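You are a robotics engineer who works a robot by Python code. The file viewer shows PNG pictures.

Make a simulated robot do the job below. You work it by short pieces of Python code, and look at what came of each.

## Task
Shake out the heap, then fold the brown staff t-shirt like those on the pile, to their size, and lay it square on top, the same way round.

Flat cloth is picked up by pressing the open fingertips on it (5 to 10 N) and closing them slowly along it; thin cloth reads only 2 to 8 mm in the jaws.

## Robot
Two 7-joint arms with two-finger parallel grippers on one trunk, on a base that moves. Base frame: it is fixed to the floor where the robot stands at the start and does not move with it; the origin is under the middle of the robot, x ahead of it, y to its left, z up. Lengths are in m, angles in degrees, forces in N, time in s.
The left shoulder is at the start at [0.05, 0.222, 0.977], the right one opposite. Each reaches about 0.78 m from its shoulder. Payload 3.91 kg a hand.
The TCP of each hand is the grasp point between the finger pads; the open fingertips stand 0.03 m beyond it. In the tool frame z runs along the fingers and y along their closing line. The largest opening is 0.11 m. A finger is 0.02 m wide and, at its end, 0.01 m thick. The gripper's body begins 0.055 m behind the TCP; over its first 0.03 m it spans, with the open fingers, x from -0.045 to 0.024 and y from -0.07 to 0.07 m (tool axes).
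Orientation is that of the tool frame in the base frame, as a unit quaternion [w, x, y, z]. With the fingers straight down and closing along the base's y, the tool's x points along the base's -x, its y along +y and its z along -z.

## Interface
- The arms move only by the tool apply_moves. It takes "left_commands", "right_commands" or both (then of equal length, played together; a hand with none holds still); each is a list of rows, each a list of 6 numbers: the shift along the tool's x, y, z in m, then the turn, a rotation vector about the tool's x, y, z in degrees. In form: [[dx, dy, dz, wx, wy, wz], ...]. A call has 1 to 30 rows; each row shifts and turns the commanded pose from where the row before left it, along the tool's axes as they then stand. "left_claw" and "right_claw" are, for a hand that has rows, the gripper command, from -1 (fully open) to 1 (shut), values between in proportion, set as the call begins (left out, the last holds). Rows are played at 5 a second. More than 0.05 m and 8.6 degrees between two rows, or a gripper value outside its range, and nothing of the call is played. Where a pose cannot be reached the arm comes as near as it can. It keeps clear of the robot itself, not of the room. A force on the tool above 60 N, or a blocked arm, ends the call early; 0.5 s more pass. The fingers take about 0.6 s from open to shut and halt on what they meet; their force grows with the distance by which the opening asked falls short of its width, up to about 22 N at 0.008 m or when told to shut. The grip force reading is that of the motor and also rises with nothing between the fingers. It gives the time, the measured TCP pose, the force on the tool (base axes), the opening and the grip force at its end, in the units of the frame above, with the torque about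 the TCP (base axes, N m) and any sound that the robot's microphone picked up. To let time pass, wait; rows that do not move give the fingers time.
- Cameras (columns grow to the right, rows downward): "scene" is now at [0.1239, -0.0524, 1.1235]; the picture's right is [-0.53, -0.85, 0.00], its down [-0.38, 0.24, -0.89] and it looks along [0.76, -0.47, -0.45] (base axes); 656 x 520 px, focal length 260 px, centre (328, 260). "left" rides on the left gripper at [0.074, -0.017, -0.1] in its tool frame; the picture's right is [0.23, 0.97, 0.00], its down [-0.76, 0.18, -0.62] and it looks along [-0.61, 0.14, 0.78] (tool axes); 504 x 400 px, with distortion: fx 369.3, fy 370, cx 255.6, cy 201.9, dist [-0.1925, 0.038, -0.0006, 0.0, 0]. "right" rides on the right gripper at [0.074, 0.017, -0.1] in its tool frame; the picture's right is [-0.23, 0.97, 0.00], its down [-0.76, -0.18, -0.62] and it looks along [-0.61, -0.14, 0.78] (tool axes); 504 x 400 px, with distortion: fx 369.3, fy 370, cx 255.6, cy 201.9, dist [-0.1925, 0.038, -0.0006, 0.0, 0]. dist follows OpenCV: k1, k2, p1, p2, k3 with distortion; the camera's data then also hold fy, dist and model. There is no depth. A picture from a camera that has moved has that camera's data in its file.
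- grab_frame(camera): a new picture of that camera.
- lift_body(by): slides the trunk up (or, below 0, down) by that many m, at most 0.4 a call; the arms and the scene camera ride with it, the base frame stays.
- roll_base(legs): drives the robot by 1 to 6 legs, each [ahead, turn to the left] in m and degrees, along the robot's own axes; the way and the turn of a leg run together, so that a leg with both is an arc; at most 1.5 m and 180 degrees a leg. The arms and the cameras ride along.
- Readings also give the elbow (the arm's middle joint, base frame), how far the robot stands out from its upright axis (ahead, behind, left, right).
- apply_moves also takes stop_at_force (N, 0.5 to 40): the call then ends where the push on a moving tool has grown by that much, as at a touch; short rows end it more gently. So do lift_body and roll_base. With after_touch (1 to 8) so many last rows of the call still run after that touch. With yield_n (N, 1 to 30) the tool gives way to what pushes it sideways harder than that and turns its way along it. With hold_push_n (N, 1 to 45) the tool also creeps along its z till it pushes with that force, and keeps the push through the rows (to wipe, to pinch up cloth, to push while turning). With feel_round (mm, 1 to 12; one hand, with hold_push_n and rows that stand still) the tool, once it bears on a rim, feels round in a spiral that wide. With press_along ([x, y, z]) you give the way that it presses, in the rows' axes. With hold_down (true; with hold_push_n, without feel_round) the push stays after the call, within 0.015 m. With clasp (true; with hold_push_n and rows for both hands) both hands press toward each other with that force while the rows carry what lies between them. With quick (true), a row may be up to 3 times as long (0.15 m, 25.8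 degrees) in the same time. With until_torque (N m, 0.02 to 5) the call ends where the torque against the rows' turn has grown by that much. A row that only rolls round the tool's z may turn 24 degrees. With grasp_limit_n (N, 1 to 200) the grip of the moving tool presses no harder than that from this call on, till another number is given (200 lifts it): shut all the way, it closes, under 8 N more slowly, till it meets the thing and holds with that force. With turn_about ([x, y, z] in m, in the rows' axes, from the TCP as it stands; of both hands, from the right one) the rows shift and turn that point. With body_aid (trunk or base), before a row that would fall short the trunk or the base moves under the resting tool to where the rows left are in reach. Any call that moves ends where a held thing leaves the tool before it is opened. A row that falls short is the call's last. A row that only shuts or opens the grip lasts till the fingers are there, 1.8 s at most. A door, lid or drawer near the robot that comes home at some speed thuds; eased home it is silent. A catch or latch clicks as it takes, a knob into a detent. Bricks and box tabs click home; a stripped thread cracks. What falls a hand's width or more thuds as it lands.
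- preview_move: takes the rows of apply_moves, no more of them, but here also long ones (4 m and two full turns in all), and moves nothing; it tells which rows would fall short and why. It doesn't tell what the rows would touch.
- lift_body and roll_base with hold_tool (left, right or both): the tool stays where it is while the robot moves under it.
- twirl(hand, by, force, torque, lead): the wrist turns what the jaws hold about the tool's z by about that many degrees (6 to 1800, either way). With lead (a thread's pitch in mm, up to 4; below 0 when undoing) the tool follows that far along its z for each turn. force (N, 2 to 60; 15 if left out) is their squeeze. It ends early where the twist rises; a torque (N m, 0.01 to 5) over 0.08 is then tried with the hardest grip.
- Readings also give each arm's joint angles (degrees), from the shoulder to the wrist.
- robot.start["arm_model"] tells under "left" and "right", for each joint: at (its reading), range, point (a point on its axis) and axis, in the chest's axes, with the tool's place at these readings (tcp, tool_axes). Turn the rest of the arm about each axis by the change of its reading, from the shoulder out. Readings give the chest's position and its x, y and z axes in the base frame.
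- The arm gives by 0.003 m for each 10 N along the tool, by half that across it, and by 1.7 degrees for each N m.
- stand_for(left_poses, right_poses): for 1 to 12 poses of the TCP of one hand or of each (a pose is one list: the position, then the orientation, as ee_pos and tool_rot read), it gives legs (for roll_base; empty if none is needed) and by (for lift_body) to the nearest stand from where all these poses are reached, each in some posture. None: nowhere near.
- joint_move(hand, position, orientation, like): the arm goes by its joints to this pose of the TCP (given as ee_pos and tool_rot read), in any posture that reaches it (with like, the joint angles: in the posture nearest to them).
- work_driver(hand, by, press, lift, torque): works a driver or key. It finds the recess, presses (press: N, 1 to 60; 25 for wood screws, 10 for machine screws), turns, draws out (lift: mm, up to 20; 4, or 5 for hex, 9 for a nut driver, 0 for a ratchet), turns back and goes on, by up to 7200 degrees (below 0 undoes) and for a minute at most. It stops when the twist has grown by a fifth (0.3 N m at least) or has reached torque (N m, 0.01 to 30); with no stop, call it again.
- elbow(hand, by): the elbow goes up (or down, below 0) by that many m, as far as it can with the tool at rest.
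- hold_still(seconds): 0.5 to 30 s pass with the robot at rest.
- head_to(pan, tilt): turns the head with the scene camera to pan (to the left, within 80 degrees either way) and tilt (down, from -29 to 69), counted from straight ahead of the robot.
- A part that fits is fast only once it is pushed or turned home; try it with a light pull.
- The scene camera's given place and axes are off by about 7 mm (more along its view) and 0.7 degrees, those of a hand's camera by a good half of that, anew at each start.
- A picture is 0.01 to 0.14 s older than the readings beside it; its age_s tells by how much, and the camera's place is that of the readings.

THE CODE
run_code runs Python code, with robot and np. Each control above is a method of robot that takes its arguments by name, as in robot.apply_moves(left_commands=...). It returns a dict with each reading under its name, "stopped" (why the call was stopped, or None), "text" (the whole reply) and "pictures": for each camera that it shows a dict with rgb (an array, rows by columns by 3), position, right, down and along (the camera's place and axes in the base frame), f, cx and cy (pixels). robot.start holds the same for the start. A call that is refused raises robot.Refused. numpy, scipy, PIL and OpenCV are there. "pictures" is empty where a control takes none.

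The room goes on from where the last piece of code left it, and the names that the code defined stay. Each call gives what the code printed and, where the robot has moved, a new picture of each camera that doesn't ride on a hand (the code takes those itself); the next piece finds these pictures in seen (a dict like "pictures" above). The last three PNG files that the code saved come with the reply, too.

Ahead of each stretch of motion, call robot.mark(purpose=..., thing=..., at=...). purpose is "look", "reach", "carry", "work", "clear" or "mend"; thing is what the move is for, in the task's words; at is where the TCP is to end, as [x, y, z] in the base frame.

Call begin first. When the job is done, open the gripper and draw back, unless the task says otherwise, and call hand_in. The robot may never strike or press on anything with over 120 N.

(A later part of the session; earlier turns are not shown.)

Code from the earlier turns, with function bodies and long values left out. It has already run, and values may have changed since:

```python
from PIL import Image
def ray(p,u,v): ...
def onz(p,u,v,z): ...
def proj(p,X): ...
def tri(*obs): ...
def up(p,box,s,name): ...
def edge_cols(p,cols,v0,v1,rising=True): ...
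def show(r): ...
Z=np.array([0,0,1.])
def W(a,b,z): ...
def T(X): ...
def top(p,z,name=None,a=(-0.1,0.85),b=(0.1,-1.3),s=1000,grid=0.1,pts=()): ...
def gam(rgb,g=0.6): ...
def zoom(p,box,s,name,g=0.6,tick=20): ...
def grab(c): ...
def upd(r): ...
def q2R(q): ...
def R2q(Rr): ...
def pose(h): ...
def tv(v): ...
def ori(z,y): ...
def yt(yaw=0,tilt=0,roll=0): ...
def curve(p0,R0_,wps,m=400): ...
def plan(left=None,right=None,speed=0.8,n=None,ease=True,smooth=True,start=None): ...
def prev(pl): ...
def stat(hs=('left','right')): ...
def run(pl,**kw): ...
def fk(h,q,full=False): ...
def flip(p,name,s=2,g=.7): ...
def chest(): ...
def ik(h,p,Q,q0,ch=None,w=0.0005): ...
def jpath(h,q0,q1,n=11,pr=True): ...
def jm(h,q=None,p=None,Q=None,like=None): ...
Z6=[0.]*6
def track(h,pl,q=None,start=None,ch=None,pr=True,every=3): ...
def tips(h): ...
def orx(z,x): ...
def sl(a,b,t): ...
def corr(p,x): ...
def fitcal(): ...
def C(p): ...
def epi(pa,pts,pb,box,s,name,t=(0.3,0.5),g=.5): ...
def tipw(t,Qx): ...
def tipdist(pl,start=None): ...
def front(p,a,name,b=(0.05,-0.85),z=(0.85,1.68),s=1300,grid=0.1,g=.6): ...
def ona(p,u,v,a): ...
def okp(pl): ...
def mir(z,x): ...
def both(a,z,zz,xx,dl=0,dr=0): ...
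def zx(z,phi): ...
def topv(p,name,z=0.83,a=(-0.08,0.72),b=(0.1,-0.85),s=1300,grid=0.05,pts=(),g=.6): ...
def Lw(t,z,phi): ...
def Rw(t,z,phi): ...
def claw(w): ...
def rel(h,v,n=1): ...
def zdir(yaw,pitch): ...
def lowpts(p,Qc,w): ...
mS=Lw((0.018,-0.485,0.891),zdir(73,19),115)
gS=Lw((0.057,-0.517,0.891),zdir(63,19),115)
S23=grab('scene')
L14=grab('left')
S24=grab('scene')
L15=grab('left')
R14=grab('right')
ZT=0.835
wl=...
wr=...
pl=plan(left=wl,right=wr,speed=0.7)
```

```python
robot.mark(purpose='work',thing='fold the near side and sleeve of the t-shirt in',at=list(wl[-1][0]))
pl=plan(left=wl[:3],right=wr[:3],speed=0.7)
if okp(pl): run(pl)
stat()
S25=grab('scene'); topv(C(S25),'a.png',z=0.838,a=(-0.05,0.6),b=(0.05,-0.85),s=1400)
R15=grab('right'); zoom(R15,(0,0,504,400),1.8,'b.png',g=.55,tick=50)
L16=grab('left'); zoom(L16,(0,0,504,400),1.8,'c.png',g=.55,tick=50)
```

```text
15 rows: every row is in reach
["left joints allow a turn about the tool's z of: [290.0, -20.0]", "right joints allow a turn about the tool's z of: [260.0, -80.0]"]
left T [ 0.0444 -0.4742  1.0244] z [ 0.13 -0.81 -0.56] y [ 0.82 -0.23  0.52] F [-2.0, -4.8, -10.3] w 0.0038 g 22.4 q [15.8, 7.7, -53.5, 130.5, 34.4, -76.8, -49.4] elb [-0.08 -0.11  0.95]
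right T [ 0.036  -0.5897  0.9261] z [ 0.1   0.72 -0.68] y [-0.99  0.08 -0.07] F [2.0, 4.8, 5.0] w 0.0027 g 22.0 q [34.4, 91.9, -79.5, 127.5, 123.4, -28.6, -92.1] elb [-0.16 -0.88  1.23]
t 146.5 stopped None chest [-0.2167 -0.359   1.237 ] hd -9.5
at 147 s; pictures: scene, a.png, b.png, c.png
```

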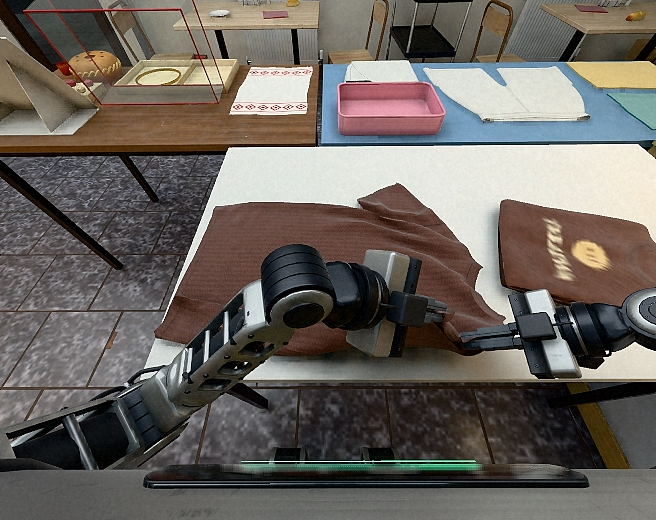

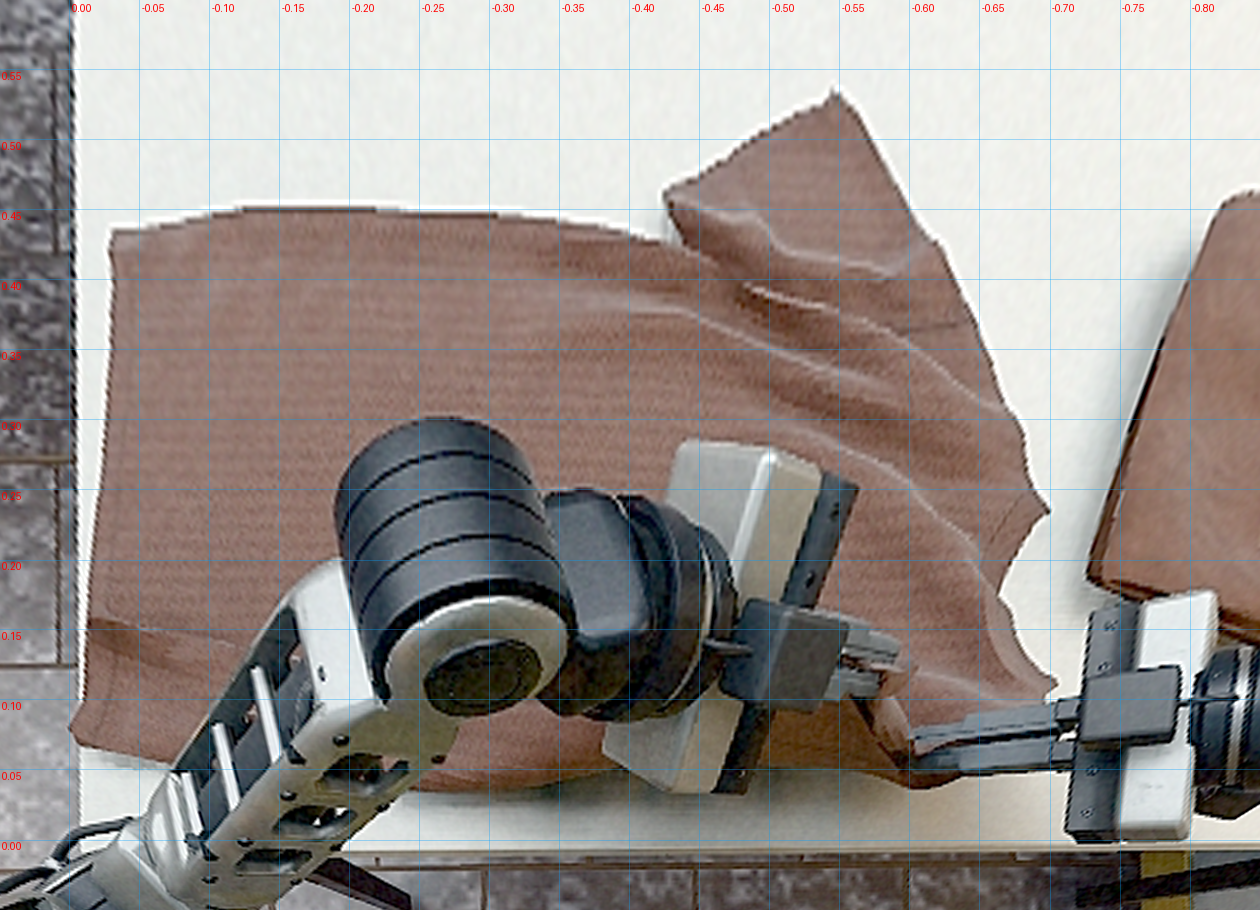

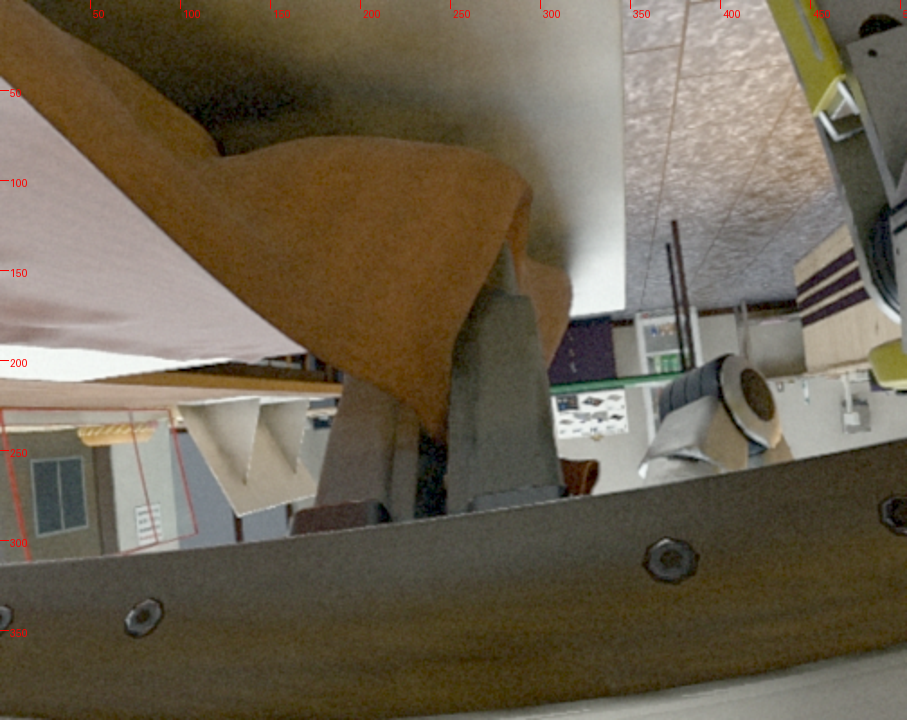

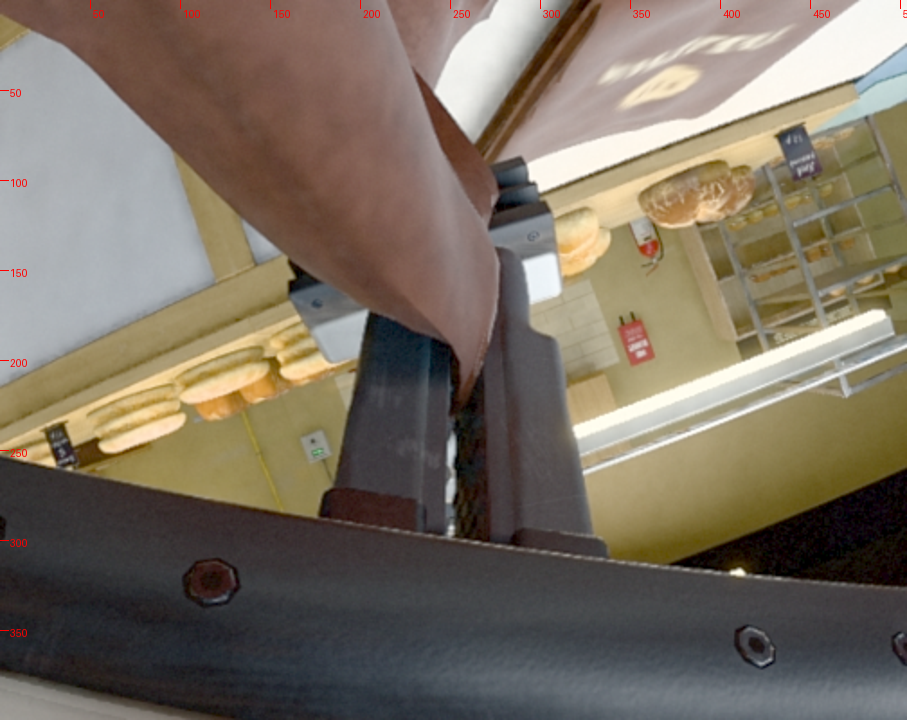

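```python
wl=[Lw((0.12,-0.512,ZT+.113),zdir(77,42),15),Lw((0.182,-0.515,ZT+.035),zdir(75,50),-10)]
wr=[Rw((0.062,-0.577,ZT+.05),zdir(82,50),-8),Rw((0.09,-0.578,ZT+.026),zdir(82,54),-20)]
pl=plan(left=wl,right=wr,speed=0.5); ok=okp(pl); print(tipdist(pl))
if ok: run(pl)
stat()
S26=grab('scene'); topv(C(S26),'a.png',z=0.838,a=(-0.05,0.6),b=(0.05,-0.85),s=1400)
R16=grab('right'); zoom(R16,(0,0,504,400),1.8,'b.png',g=.55,tick=50)
L17=grab('left'); zoom(L17,(0,0,504,400),1.8,'c.png',g=.55,tick=50)
```

```text
15 rows: every row is in reach
[0.122 0.12  0.116 0.114 0.111 0.109 0.108 0.107 0.107 0.106 0.107 0.108 0.109 0.111 0.112]
["left joints allow a turn about the tool's z of: [330.0, 0.0]", "right joints allow a turn about the tool's z of: [210.0, -130.0]"]
left T [ 0.1791 -0.4944  0.8962] z [ 0.18 -0.62 -0.76] y [ 0.92  0.38 -0.1 ] F [-0.9, -0.3, -1.2] w 0.0038 g 22.1 q [20.3, -5.6, -43.3, 90.7, 29.0, -73.2, -18.9] elb [-0.05 -0.18  0.96]
right T [ 0.0865 -0.5987  0.8826] z [ 0.08  0.57 -0.82] y [-0.89  0.41  0.2 ] F [-1.4, 0.5, 0.1] w 0.0027 g 21.7 q [37.8, 80.0, -76.7, 118.4, 96.9, -37.5, -40.9] elb [-0.12 -0.87  1.18]
t 150.3 stopped None chest [-0.2166 -0.359   1.2368] hd -9.5
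at 152 s; pictures: scene, a.png, b.png, c.png
```

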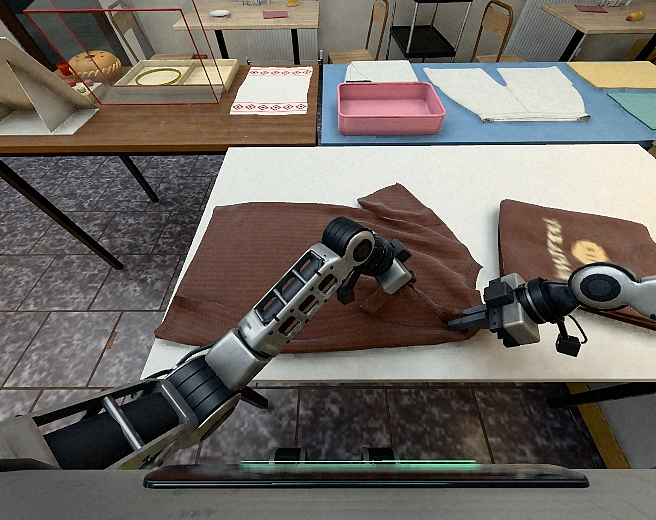

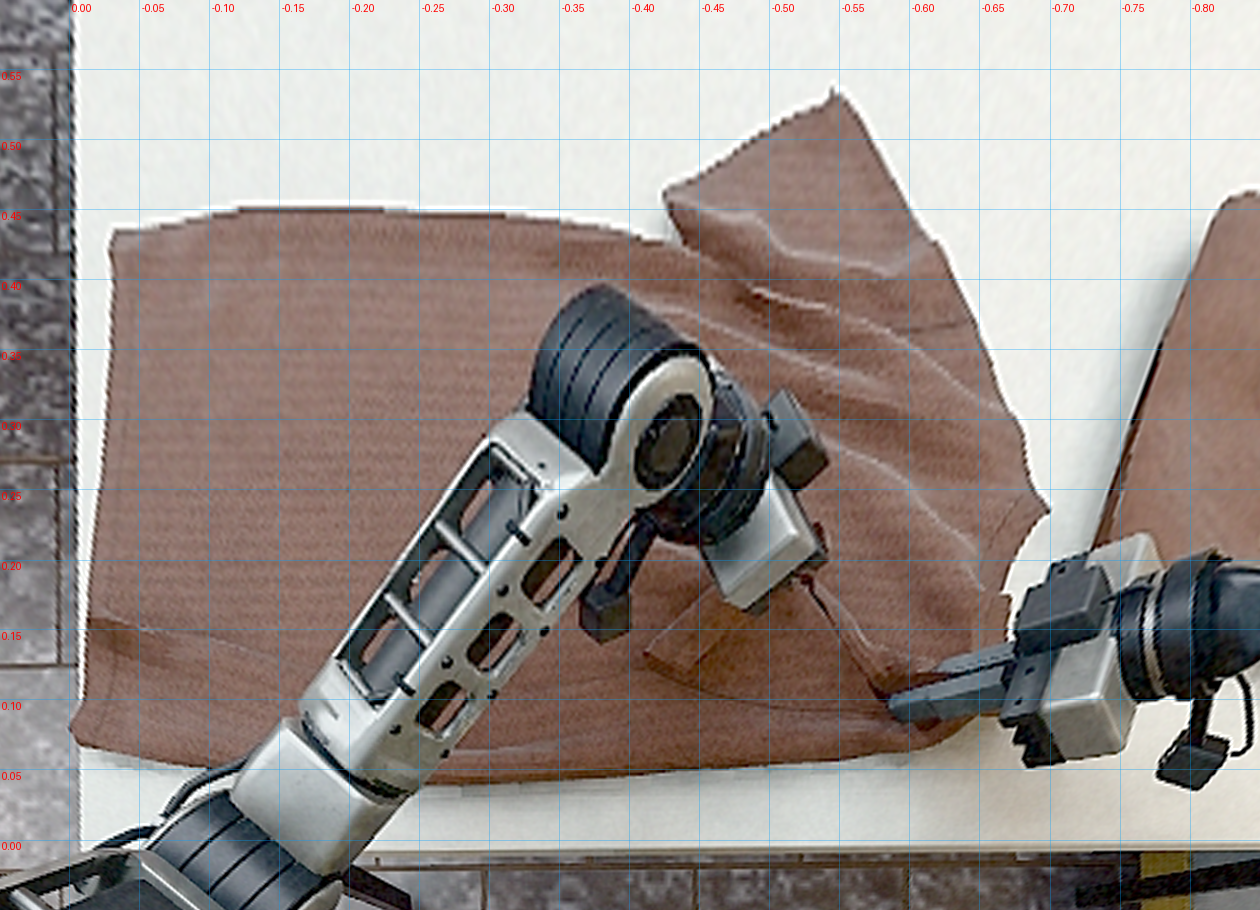

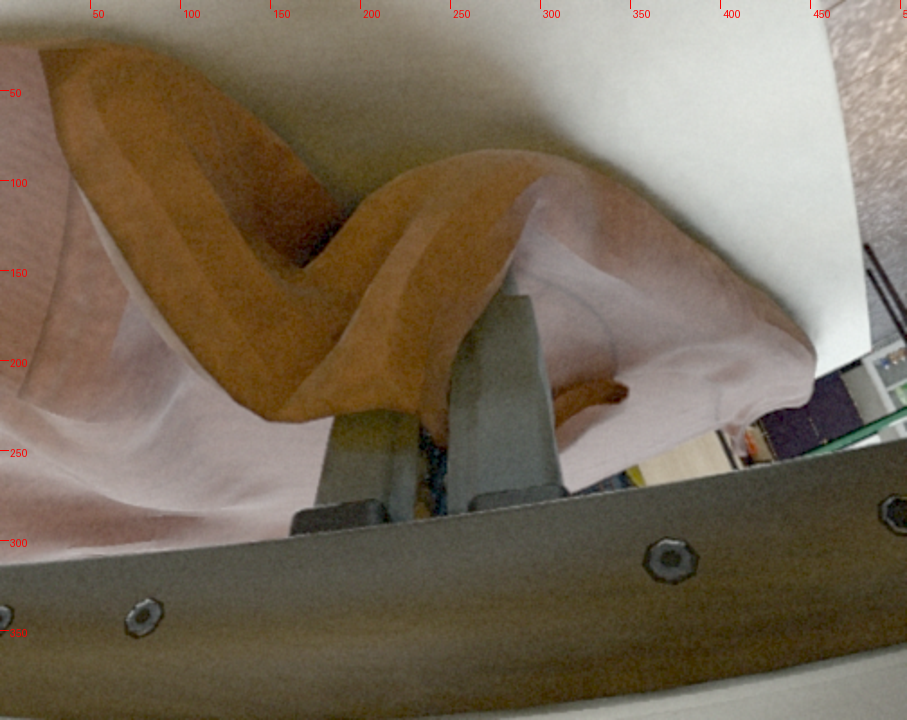

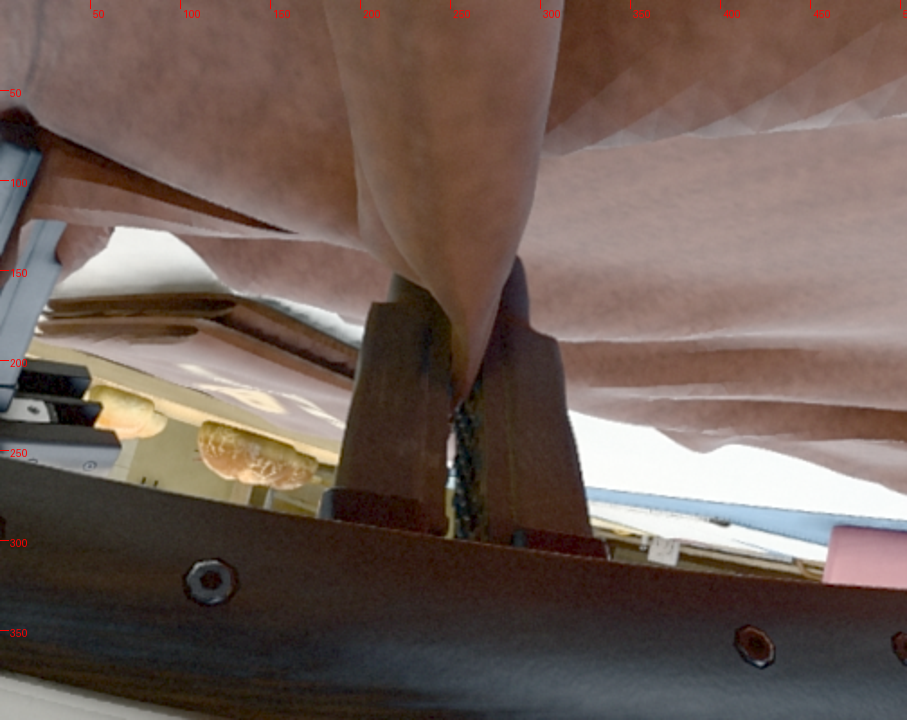

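```python
zoom(S26,(400,240,540,370),8,'a.png',g=.5,tick=10)
im=Image.fromarray(gam(R16['rgb'],.5)).rotate(180+35,Image.BICUBIC,expand=True).resize((1280,1230),Image.BICUBIC); im.save('b.png')
print(T(R16['position']))
for nm,uv in dict(peak=(150,235),foot=(22,28),tun=(175,150),bul=(290,88)).items():
    o,d=ray(R16,*uv); print(nm,[T(o+t*d).round(3) for t in(0.05,0.07,0.09,0.11,0.13)],proj(C(S26),[o+t*d for t in(0.05,0.07,0.09,0.11,0.13)]).round(0).tolist())
```

```text
[ 0.0317 -0.7015  0.9281]
peak [array([ 0.066, -0.669,  0.911]), array([ 0.08 , -0.656,  0.905]), array([ 0.094, -0.644,  0.898]), array([ 0.108, -0.631,  0.891]), array([ 0.121, -0.618,  0.885])] [[518.0, 326.0], [505.0, 320.0], [493.0, 314.0], [482.0, 308.0], [471.0, 303.0]]
foot [array([ 0.06 , -0.688,  0.889]), array([ 0.072, -0.683,  0.874]), array([ 0.083, -0.678,  0.858]), array([ 0.095, -0.672,  0.843]), array([ 0.106, -0.667,  0.827])] [[523.0, 334.0], [512.0, 330.0], [502.0, 327.0], [493.0, 325.0], [485.0, 322.0]]
tun [array([ 0.059, -0.668,  0.902]), array([ 0.07 , -0.655,  0.892]), array([ 0.081, -0.642,  0.882]), array([ 0.092, -0.629,  0.871]), array([ 0.103, -0.615,  0.861])] [[516.0, 332.0], [503.0, 328.0], [490.0, 324.0], [478.0, 321.0], [467.0, 317.0]]
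bul [array([ 0.043, -0.662,  0.9  ]), array([ 0.048, -0.646,  0.889]), array([ 0.052, -0.63 ,  0.878]), array([ 0.057, -0.614,  0.867]), array([ 0.062, -0.598,  0.856])] [[515.0, 341.0], [501.0, 341.0], [488.0, 340.0], [475.0, 339.0], [463.0, 339.0]]
at 152 s; pictures: a.png, b.png
```

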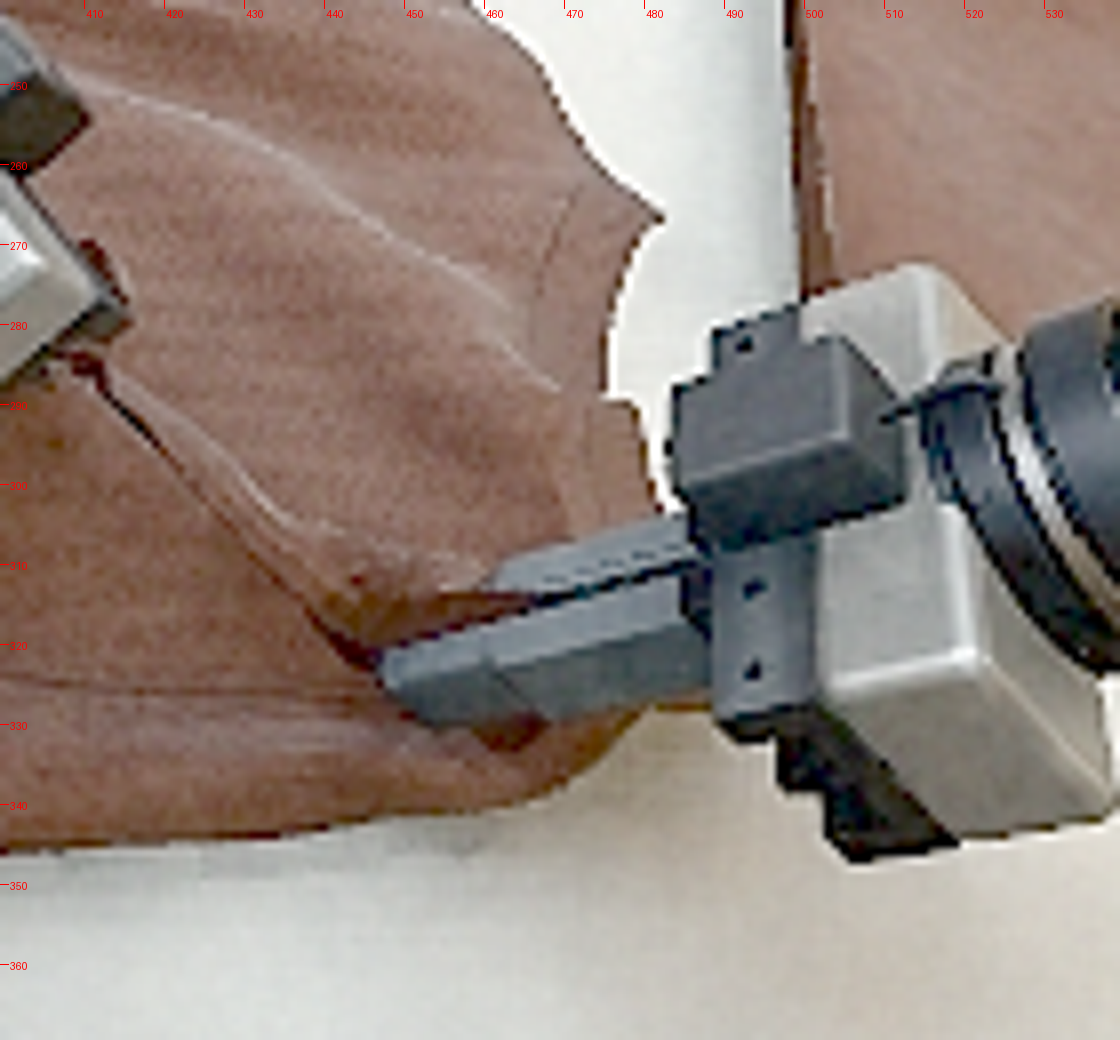

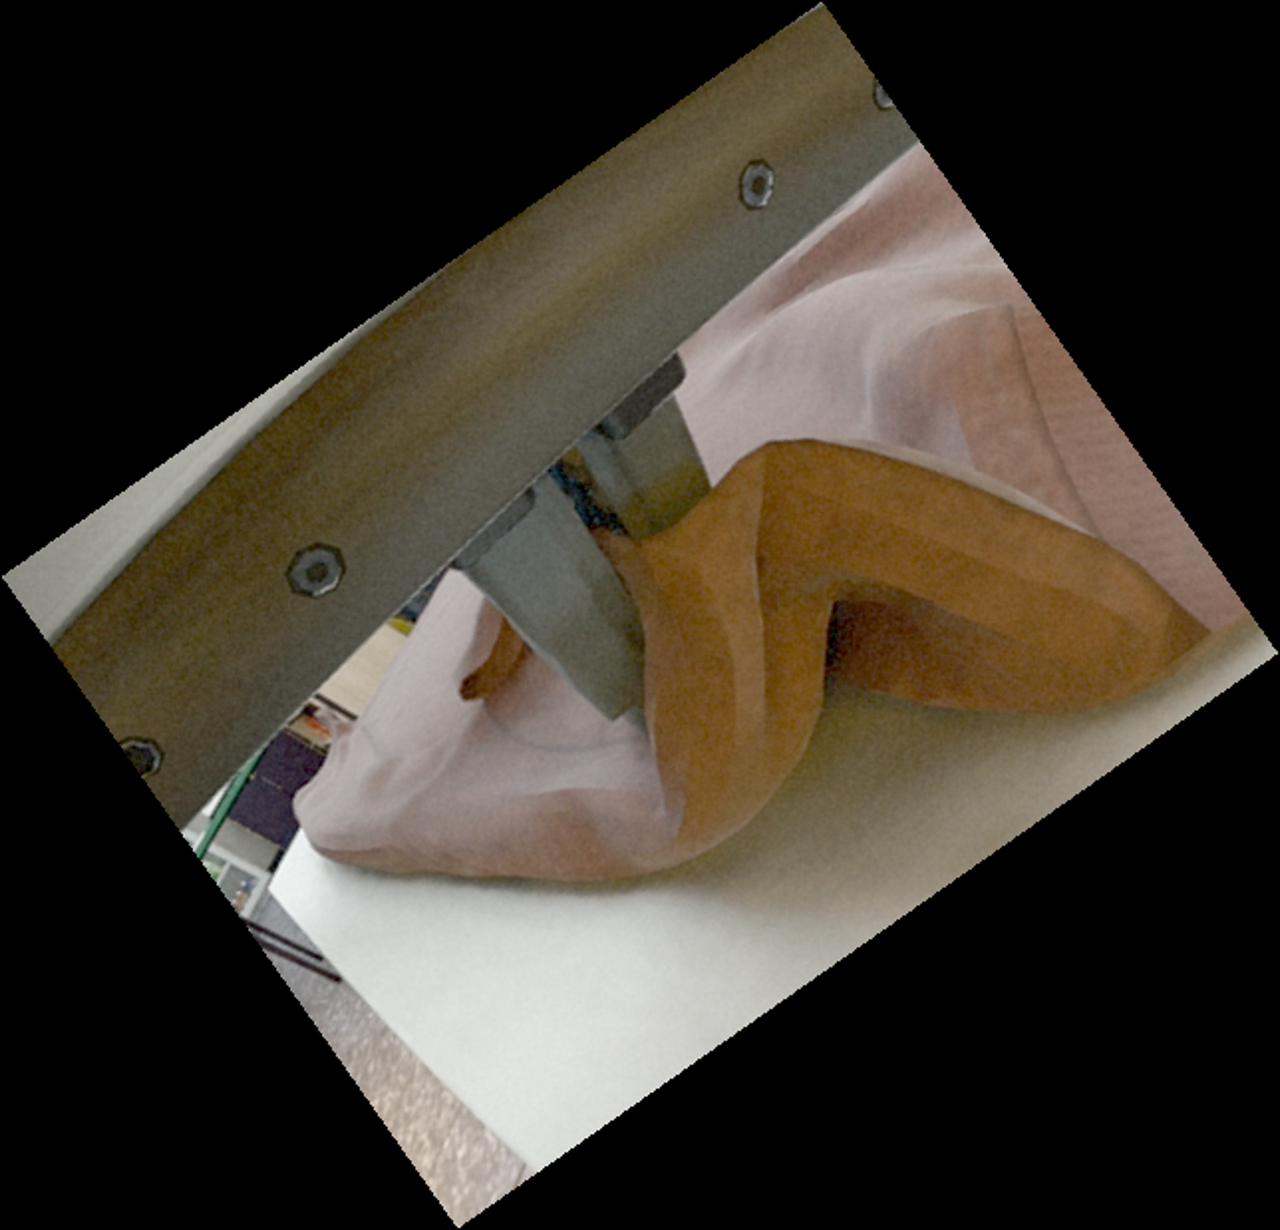

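```python
wl=[Lw((0.115,-0.517,ZT+.075),zdir(77,43),8),Lw((0.035,-0.526,ZT+.088),zdir(82,35),30)]
wr=[Rw((0.04,-0.583,ZT+.033),zdir(81,41),15),Rw((-0.022,-0.592,ZT+.024),zdir(80,26),52)]
pl=plan(left=wl,right=wr,speed=0.6); ok=okp(pl); print(tipdist(pl))
for w in wr: print(lowpts(*w,0.003))
robot.mark(purpose='mend',thing='pleat at the shoulder of the t-shirt',at=list(wr[-1][0]))
if ok: run(pl)
stat()
S27=grab('scene'); topv(C(S27),'a.png',z=0.838,a=(-0.08,0.6),b=(0.05,-0.85),s=1400)
R17=grab('right'); zoom(R17,(0,0,504,400),1.8,'b.png',g=.55,tick=50)
```

```text
17 rows: every row is in reach
[0.118 0.116 0.114 0.113 0.112 0.111 0.11  0.109 0.107 0.107 0.106 0.106 0.106 0.107 0.107 0.108 0.108]
[array([ 0.03 , -0.59 ,  0.858]), array([-0.035, -0.664,  0.893]), array([ 0.003, -0.732,  0.86 ])]
[array([-0.022, -0.599,  0.845]), array([-0.064, -0.693,  0.833]), array([ 0.006, -0.739,  0.824])]
["left joints allow a turn about the tool's z of: [290.0, -10.0]", "right joints allow a turn about the tool's z of: [360.0, -20.0]"]
left T [ 0.0323 -0.5022  0.941 ] z [ 0.11 -0.81 -0.57] y [ 0.9  -0.16  0.4 ] F [-1.1, -0.4, -3.0] w 0.0038 g 21.8 q [11.6, 10.1, -61.1, 118.5, 30.4, -61.1, -45.0] elb [-0.1  -0.1   0.95]
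right T [-0.0265 -0.6191  0.8732] z [ 0.16  0.89 -0.44] y [-0.67 -0.23 -0.71] F [1.7, -0.9, -0.9] w 0.0027 g 22.1 q [-42.0, 26.3, 25.1, 111.0, 100.5, -86.3, -152.5] elb [-0.33 -0.72  1.03]
t 159.9 stopped None chest [-0.2166 -0.3589  1.2367] hd -9.5
at 160 s; pictures: scene, a.png, b.png
```

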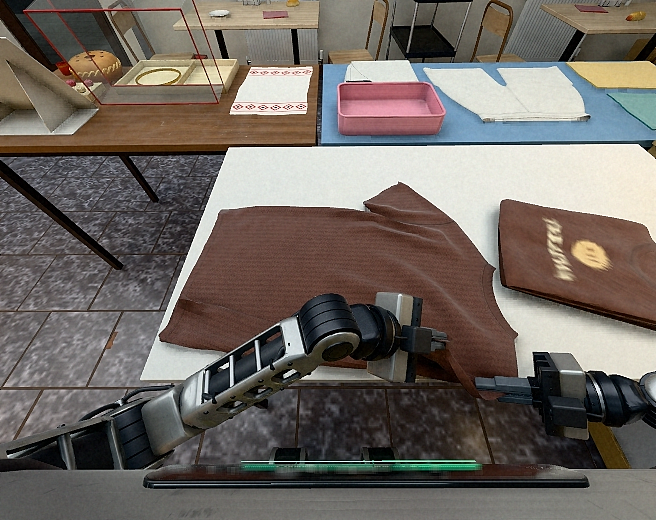

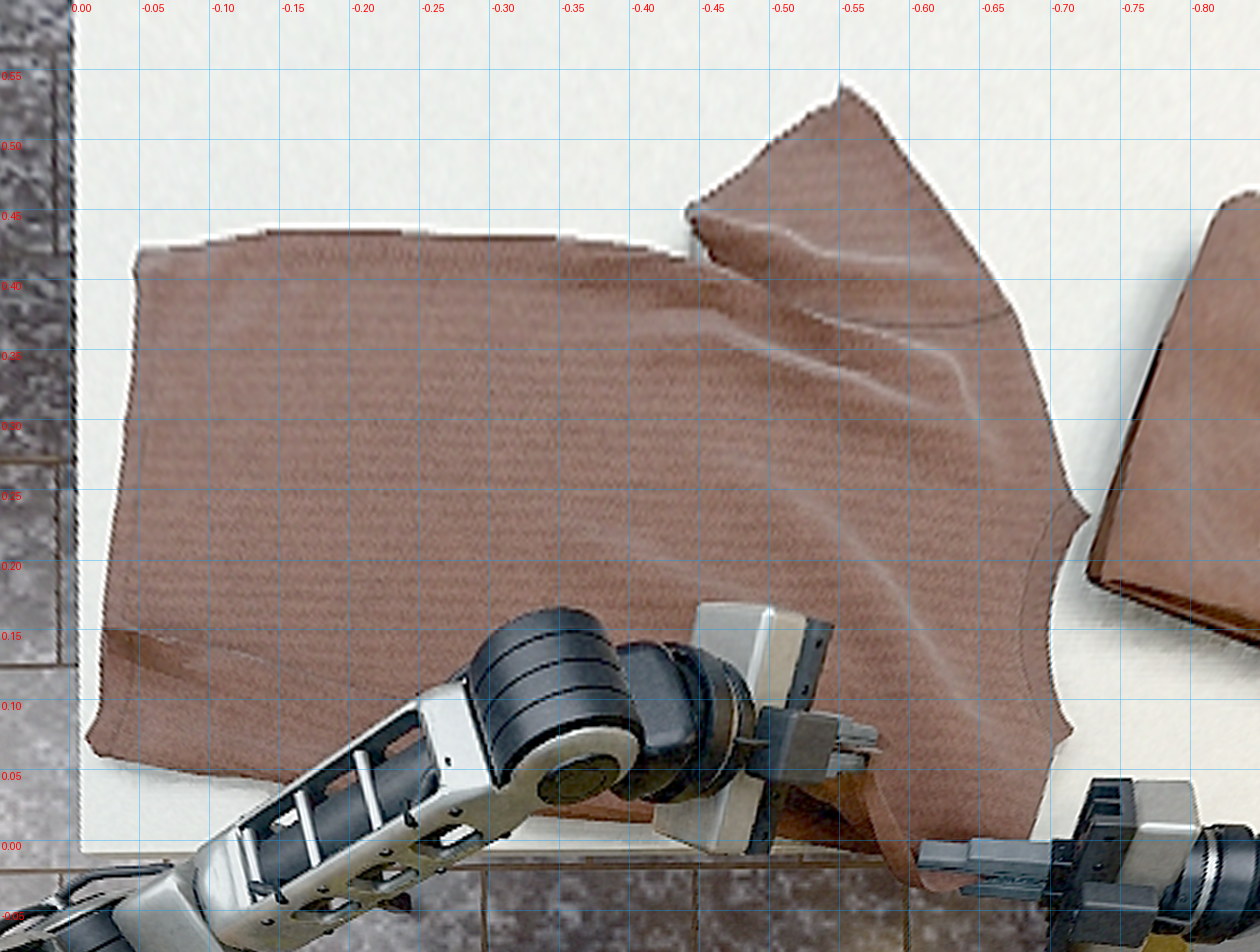

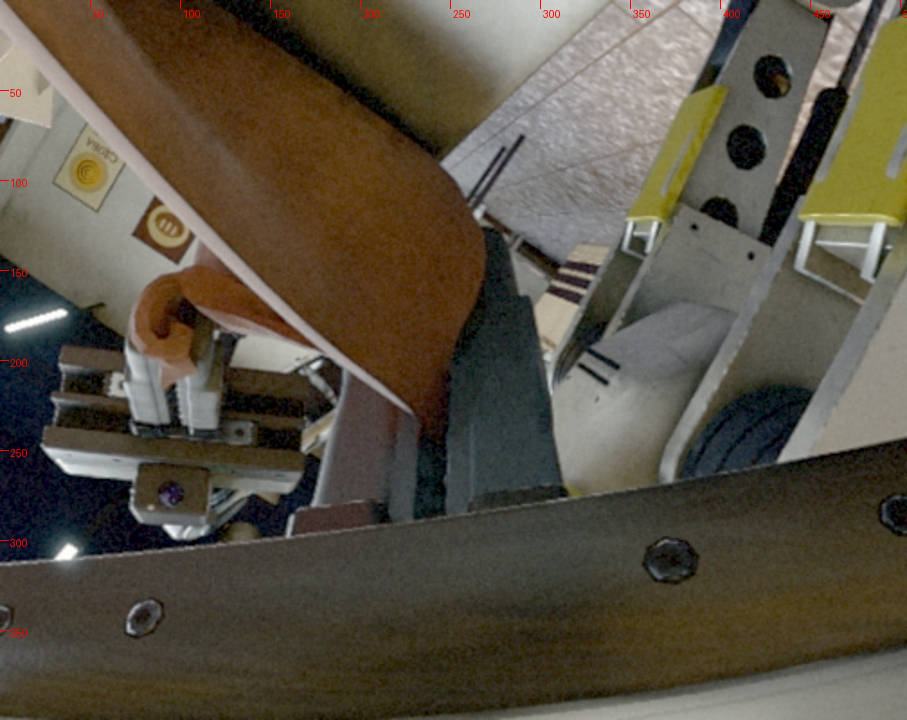

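```python
wl=[Lw((0.05,-0.528,ZT+.10),zdir(81,38),20),Lw((0.095,-0.528,ZT+.095),zdir(78,43),6),Lw((0.147,-0.526,ZT+.04),zdir(75,50),-10)]
wr=[Rw((0.002,-0.592,ZT+.04),zdir(76,25),10),Rw((0.034,-0.592,ZT+.043),zdir(76,25),-30),Rw((0.064,-0.591,ZT+.03),zdir(76,30),-62)]
pl=plan(left=wl,right=wr,speed=0.6); ok=okp(pl); print(tipdist(pl))
for w in wr: print(lowpts(*w,0.003))
robot.mark(purpose='work',thing='fold the near side and sleeve of the t-shirt in',at=list(wr[-1][0]))
pl=plan(left=wl[:2],right=wr[:2],speed=0.65)
if ok: run(pl)
stat()
S28=grab('scene'); topv(C(S28),'a.png',z=0.838,a=(-0.08,0.6),b=(0.05,-0.85),s=1400)
R18=grab('right'); zoom(R18,(0,0,504,400),1.8,'b.png',g=.55,tick=50)
```

```text
25 rows: every row is in reach
[0.108 0.107 0.106 0.105 0.104 0.103 0.102 0.101 0.101 0.1   0.099 0.099 0.099 0.1   0.1   0.101 0.102 0.103 0.103 0.103 0.103 0.103 0.104 0.105
 0.106]
[array([-0.009, -0.595,  0.864]), array([-0.083, -0.666,  0.878]), array([-0.054, -0.726,  0.827])]
[array([ 0.037, -0.599,  0.865]), array([ 0.057, -0.701,  0.863]), array([-0.015, -0.728,  0.829])]
[array([ 0.059, -0.597,  0.852]), array([ 0.049, -0.701,  0.844]), array([-0.036, -0.707,  0.849])]
["left joints allow a turn about the tool's z of: [320.0, 0.0]", "right joints allow a turn about the tool's z of: [270.0, -110.0]"]
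left T [ 0.0901 -0.5068  0.951 ] z [ 0.16 -0.72 -0.68] y [0.99 0.14 0.08] F [0.2, 0.4, -2.5] w 0.0038 g 21.7 q [14.0, -0.9, -51.9, 111.6, 27.4, -75.7, -24.6] elb [-0.08 -0.16  0.95]
right T [ 0.0276 -0.618   0.8899] z [ 0.22  0.88 -0.42] y [-0.79  0.41  0.45] F [-2.3, -1.0, -2.1] w 0.0027 g 22.2 q [-36.7, 34.1, 19.7, 110.2, 105.4, -76.8, -64.1] elb [-0.29 -0.75  1.03]
t 164.0 stopped None chest [-0.2167 -0.359   1.2367] hd -9.5
at 164 s; pictures: scene, a.png, b.png
```

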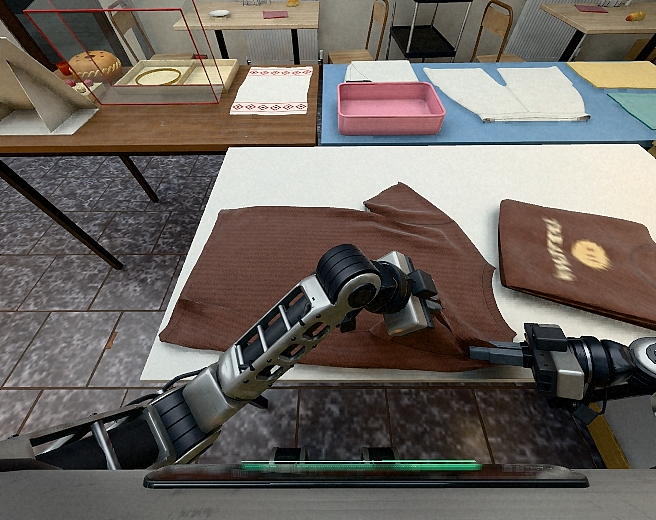

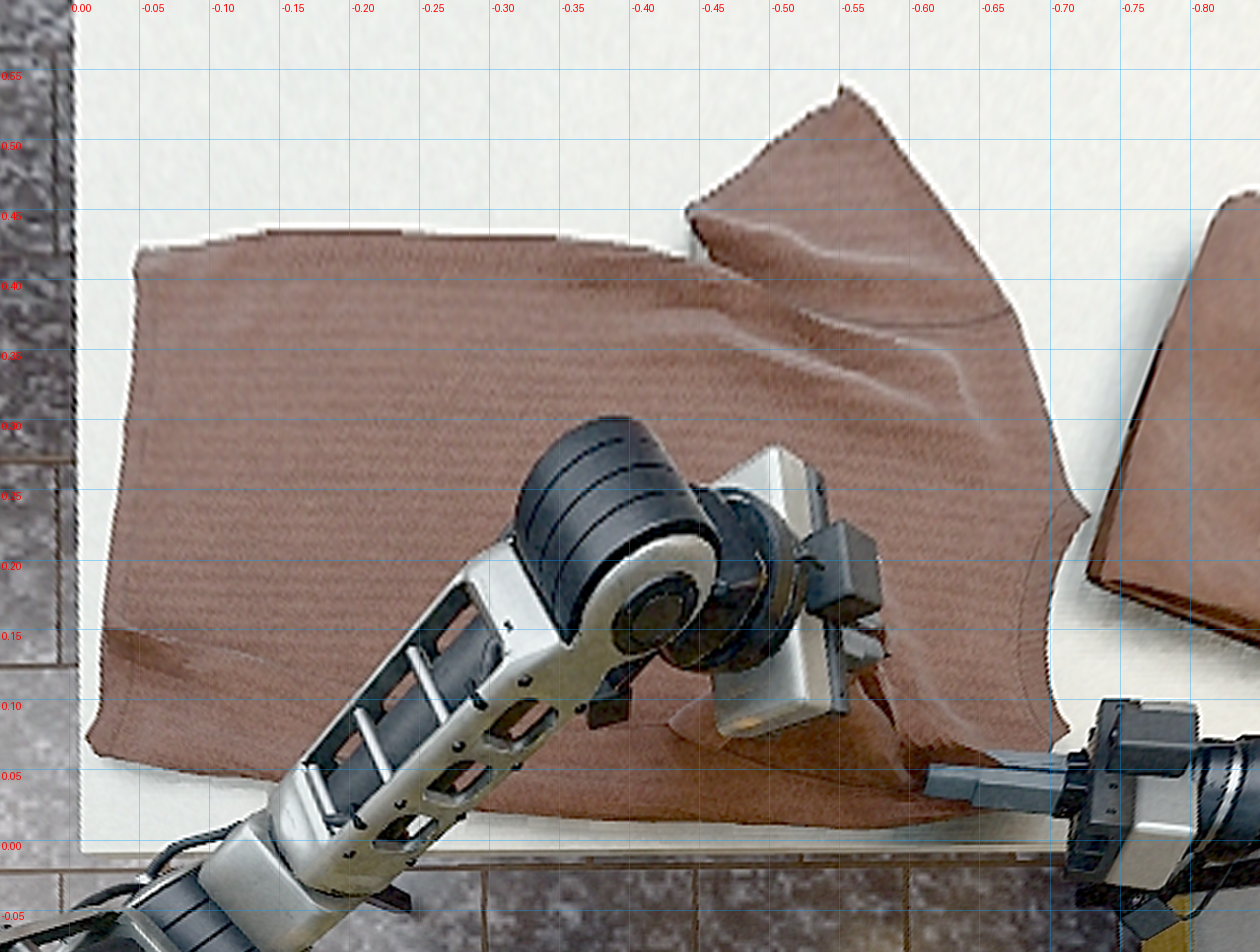

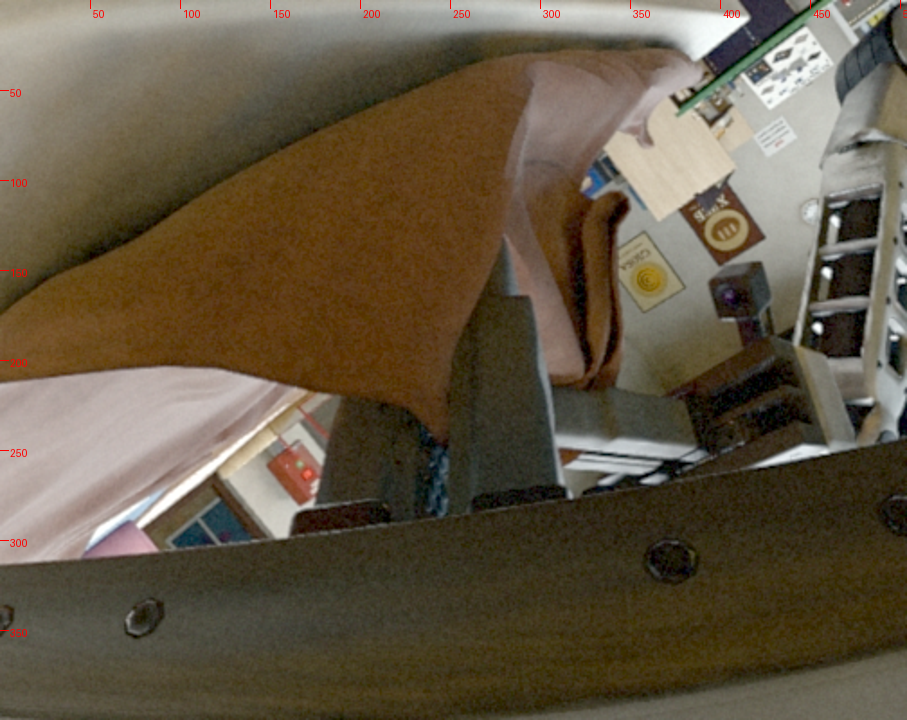

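```python
wl=[Lw((0.125,-0.53,ZT+.062),zdir(76,47),-3)]
wr=[Rw((0.044,-0.594,ZT+.026),zdir(72,25),-38)]
print(lowpts(*wr[0],0.003),lowpts(*wr[0],0.02))
pl=plan(left=wl,right=wr,speed=0.4); ok=okp(pl); print(tipdist(pl))
if ok: run(pl)
stat()
S29=grab('scene'); topv(C(S29),'a.png',z=0.838,a=(-0.08,0.4),b=(-0.3,-0.85),s=2200)
R19=grab('right'); zoom(R19,(0,0,504,400),1.8,'b.png',g=.55,tick=50)
```

```text
[array([ 0.045, -0.601,  0.847]), array([ 0.051, -0.705,  0.841]), array([-0.028, -0.721,  0.814])] [array([ 0.05 , -0.605,  0.843]), array([ 0.051, -0.705,  0.841]), array([-0.028, -0.721,  0.814])]
6 rows: every row is in reach
[0.103 0.104 0.105 0.107 0.109 0.109]
["left joints allow a turn about the tool's z of: [320.0, 0.0]", "right joints allow a turn about the tool's z of: [260.0, -110.0]"]
left T [ 0.1201 -0.5099  0.918 ] z [ 0.16 -0.66 -0.73] y [ 0.96  0.28 -0.04] F [0.0, 0.6, -1.5] w 0.0037 g 22.3 q [15.5, -3.6, -49.6, 102.1, 26.6, -74.4, -18.7] elb [-0.08 -0.17  0.96]
right T [ 0.036  -0.6198  0.8735] z [ 0.28  0.86 -0.42] y [-0.66  0.49  0.56] F [-0.5, -1.6, 0.0] w 0.0027 g 21.7 q [-36.0, 32.7, 18.2, 107.6, 104.6, -73.4, -56.6] elb [-0.29 -0.75  1.03]
t 165.7 stopped None chest [-0.2165 -0.3589  1.237 ] hd -9.5
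at 166 s; pictures: scene, a.png, b.png
```

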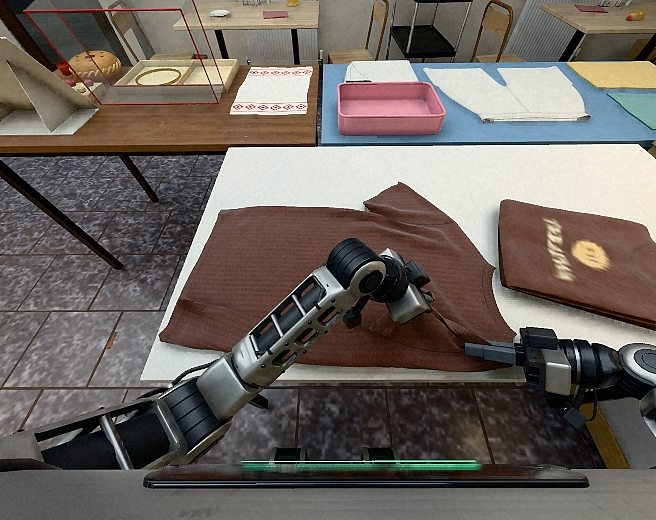

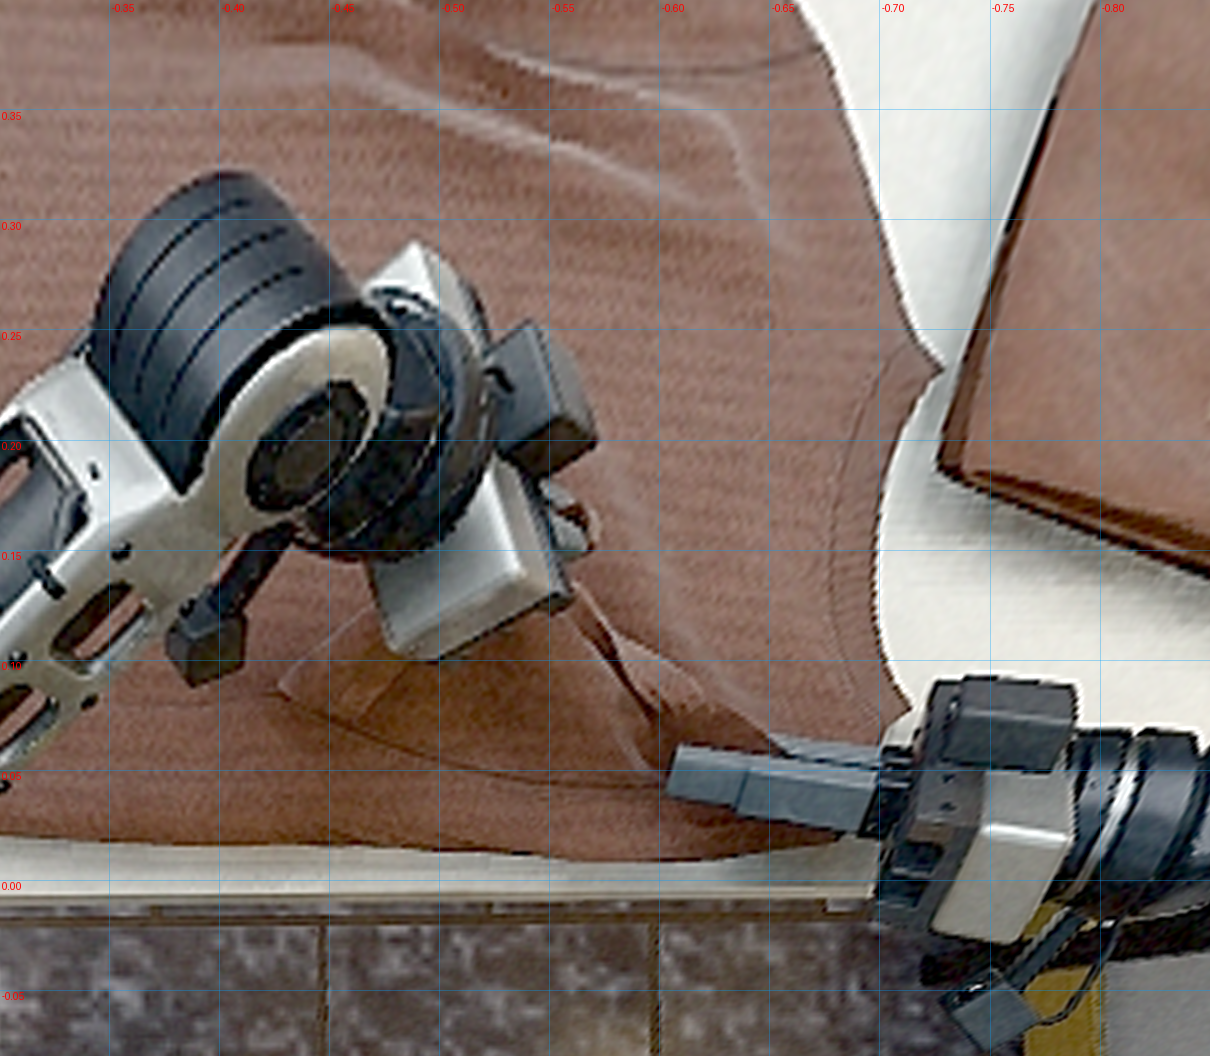

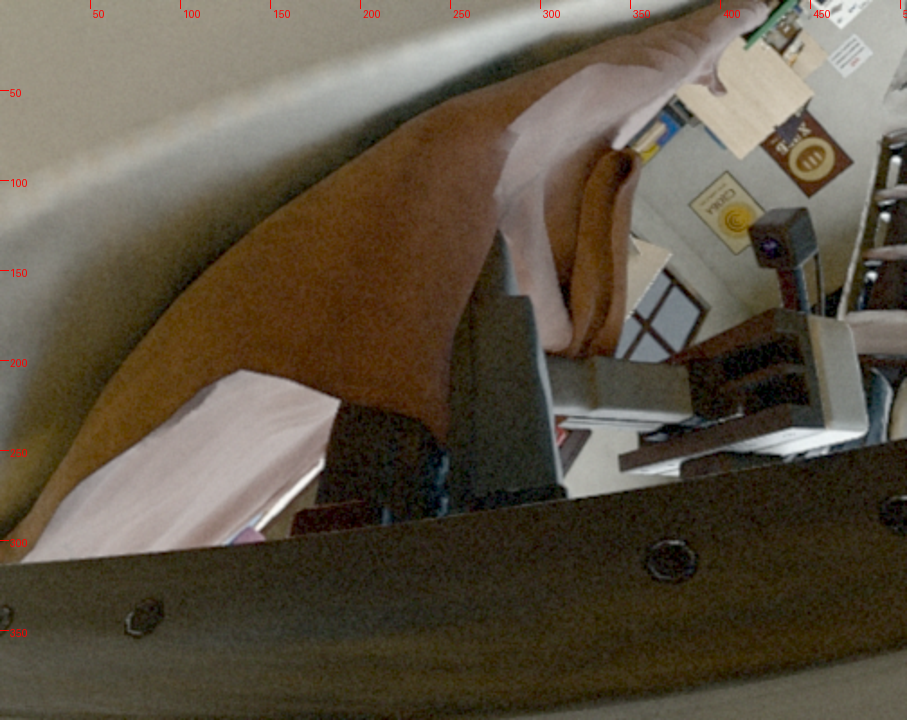

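```python
wl=[Lw((0.148,-0.53,ZT+.048),zdir(75,50),-10)]
wr=[Rw((0.06,-0.594,ZT+.029),zdir(72,27),-42)]
pl=plan(left=wl,right=wr,speed=0.3)
if okp(pl): run(pl)
p,Qc=pose('right')
out=p+Qc.apply([0,0,-0.065])+Z*0.012
robot.mark(purpose='clear',thing='shoulder of the t-shirt',at=list(out))
run({'right_commands':rel('right',(0,0,0.003))+[Z6]},right_claw=claw(0.022))
pl=plan(right=[(out,Qc)],speed=0.5)
if okp(pl): run(pl)
stat()
S30=grab('scene'); topv(C(S30),'a.png',z=0.838,a=(-0.08,0.6),b=(0.05,-0.85),s=1400)
R20=grab('right'); zoom(R20,(0,0,504,400),1.8,'b.png',g=.55,tick=50)
```

```text
6 rows: every row is in reach
["left joints allow a turn about the tool's z of: [320.0, 0.0]", "right joints allow a turn about the tool's z of: [260.0, -120.0]"]
["right joints allow a turn about the tool's z of: [260.0, -120.0]"]
5 rows: every row is in reach
["right joints allow a turn about the tool's z of: [240.0, -120.0]"]
left T [ 0.1426 -0.5116  0.9068] z [ 0.17 -0.62 -0.77] y [ 0.92  0.38 -0.11] F [-0.1, 0.4, -1.1] w 0.0037 g 21.9 q [19.4, -4.9, -49.6, 96.0, 26.6, -74.5, -10.9] elb [-0.06 -0.18  0.96]
right T [ 0.0328 -0.676   0.9201] z [ 0.27  0.85 -0.46] y [-0.61  0.52  0.6 ] F [-0.3, -1.9, -1.2] w 0.0217 g 0.0 q [-39.9, 38.5, 29.9, 108.6, 111.1, -79.9, -49.9] elb [-0.3  -0.77  1.05]
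t 169.6 stopped None chest [-0.2167 -0.359   1.2369] hd -9.5
at 170 s; pictures: scene, a.png, b.png
```

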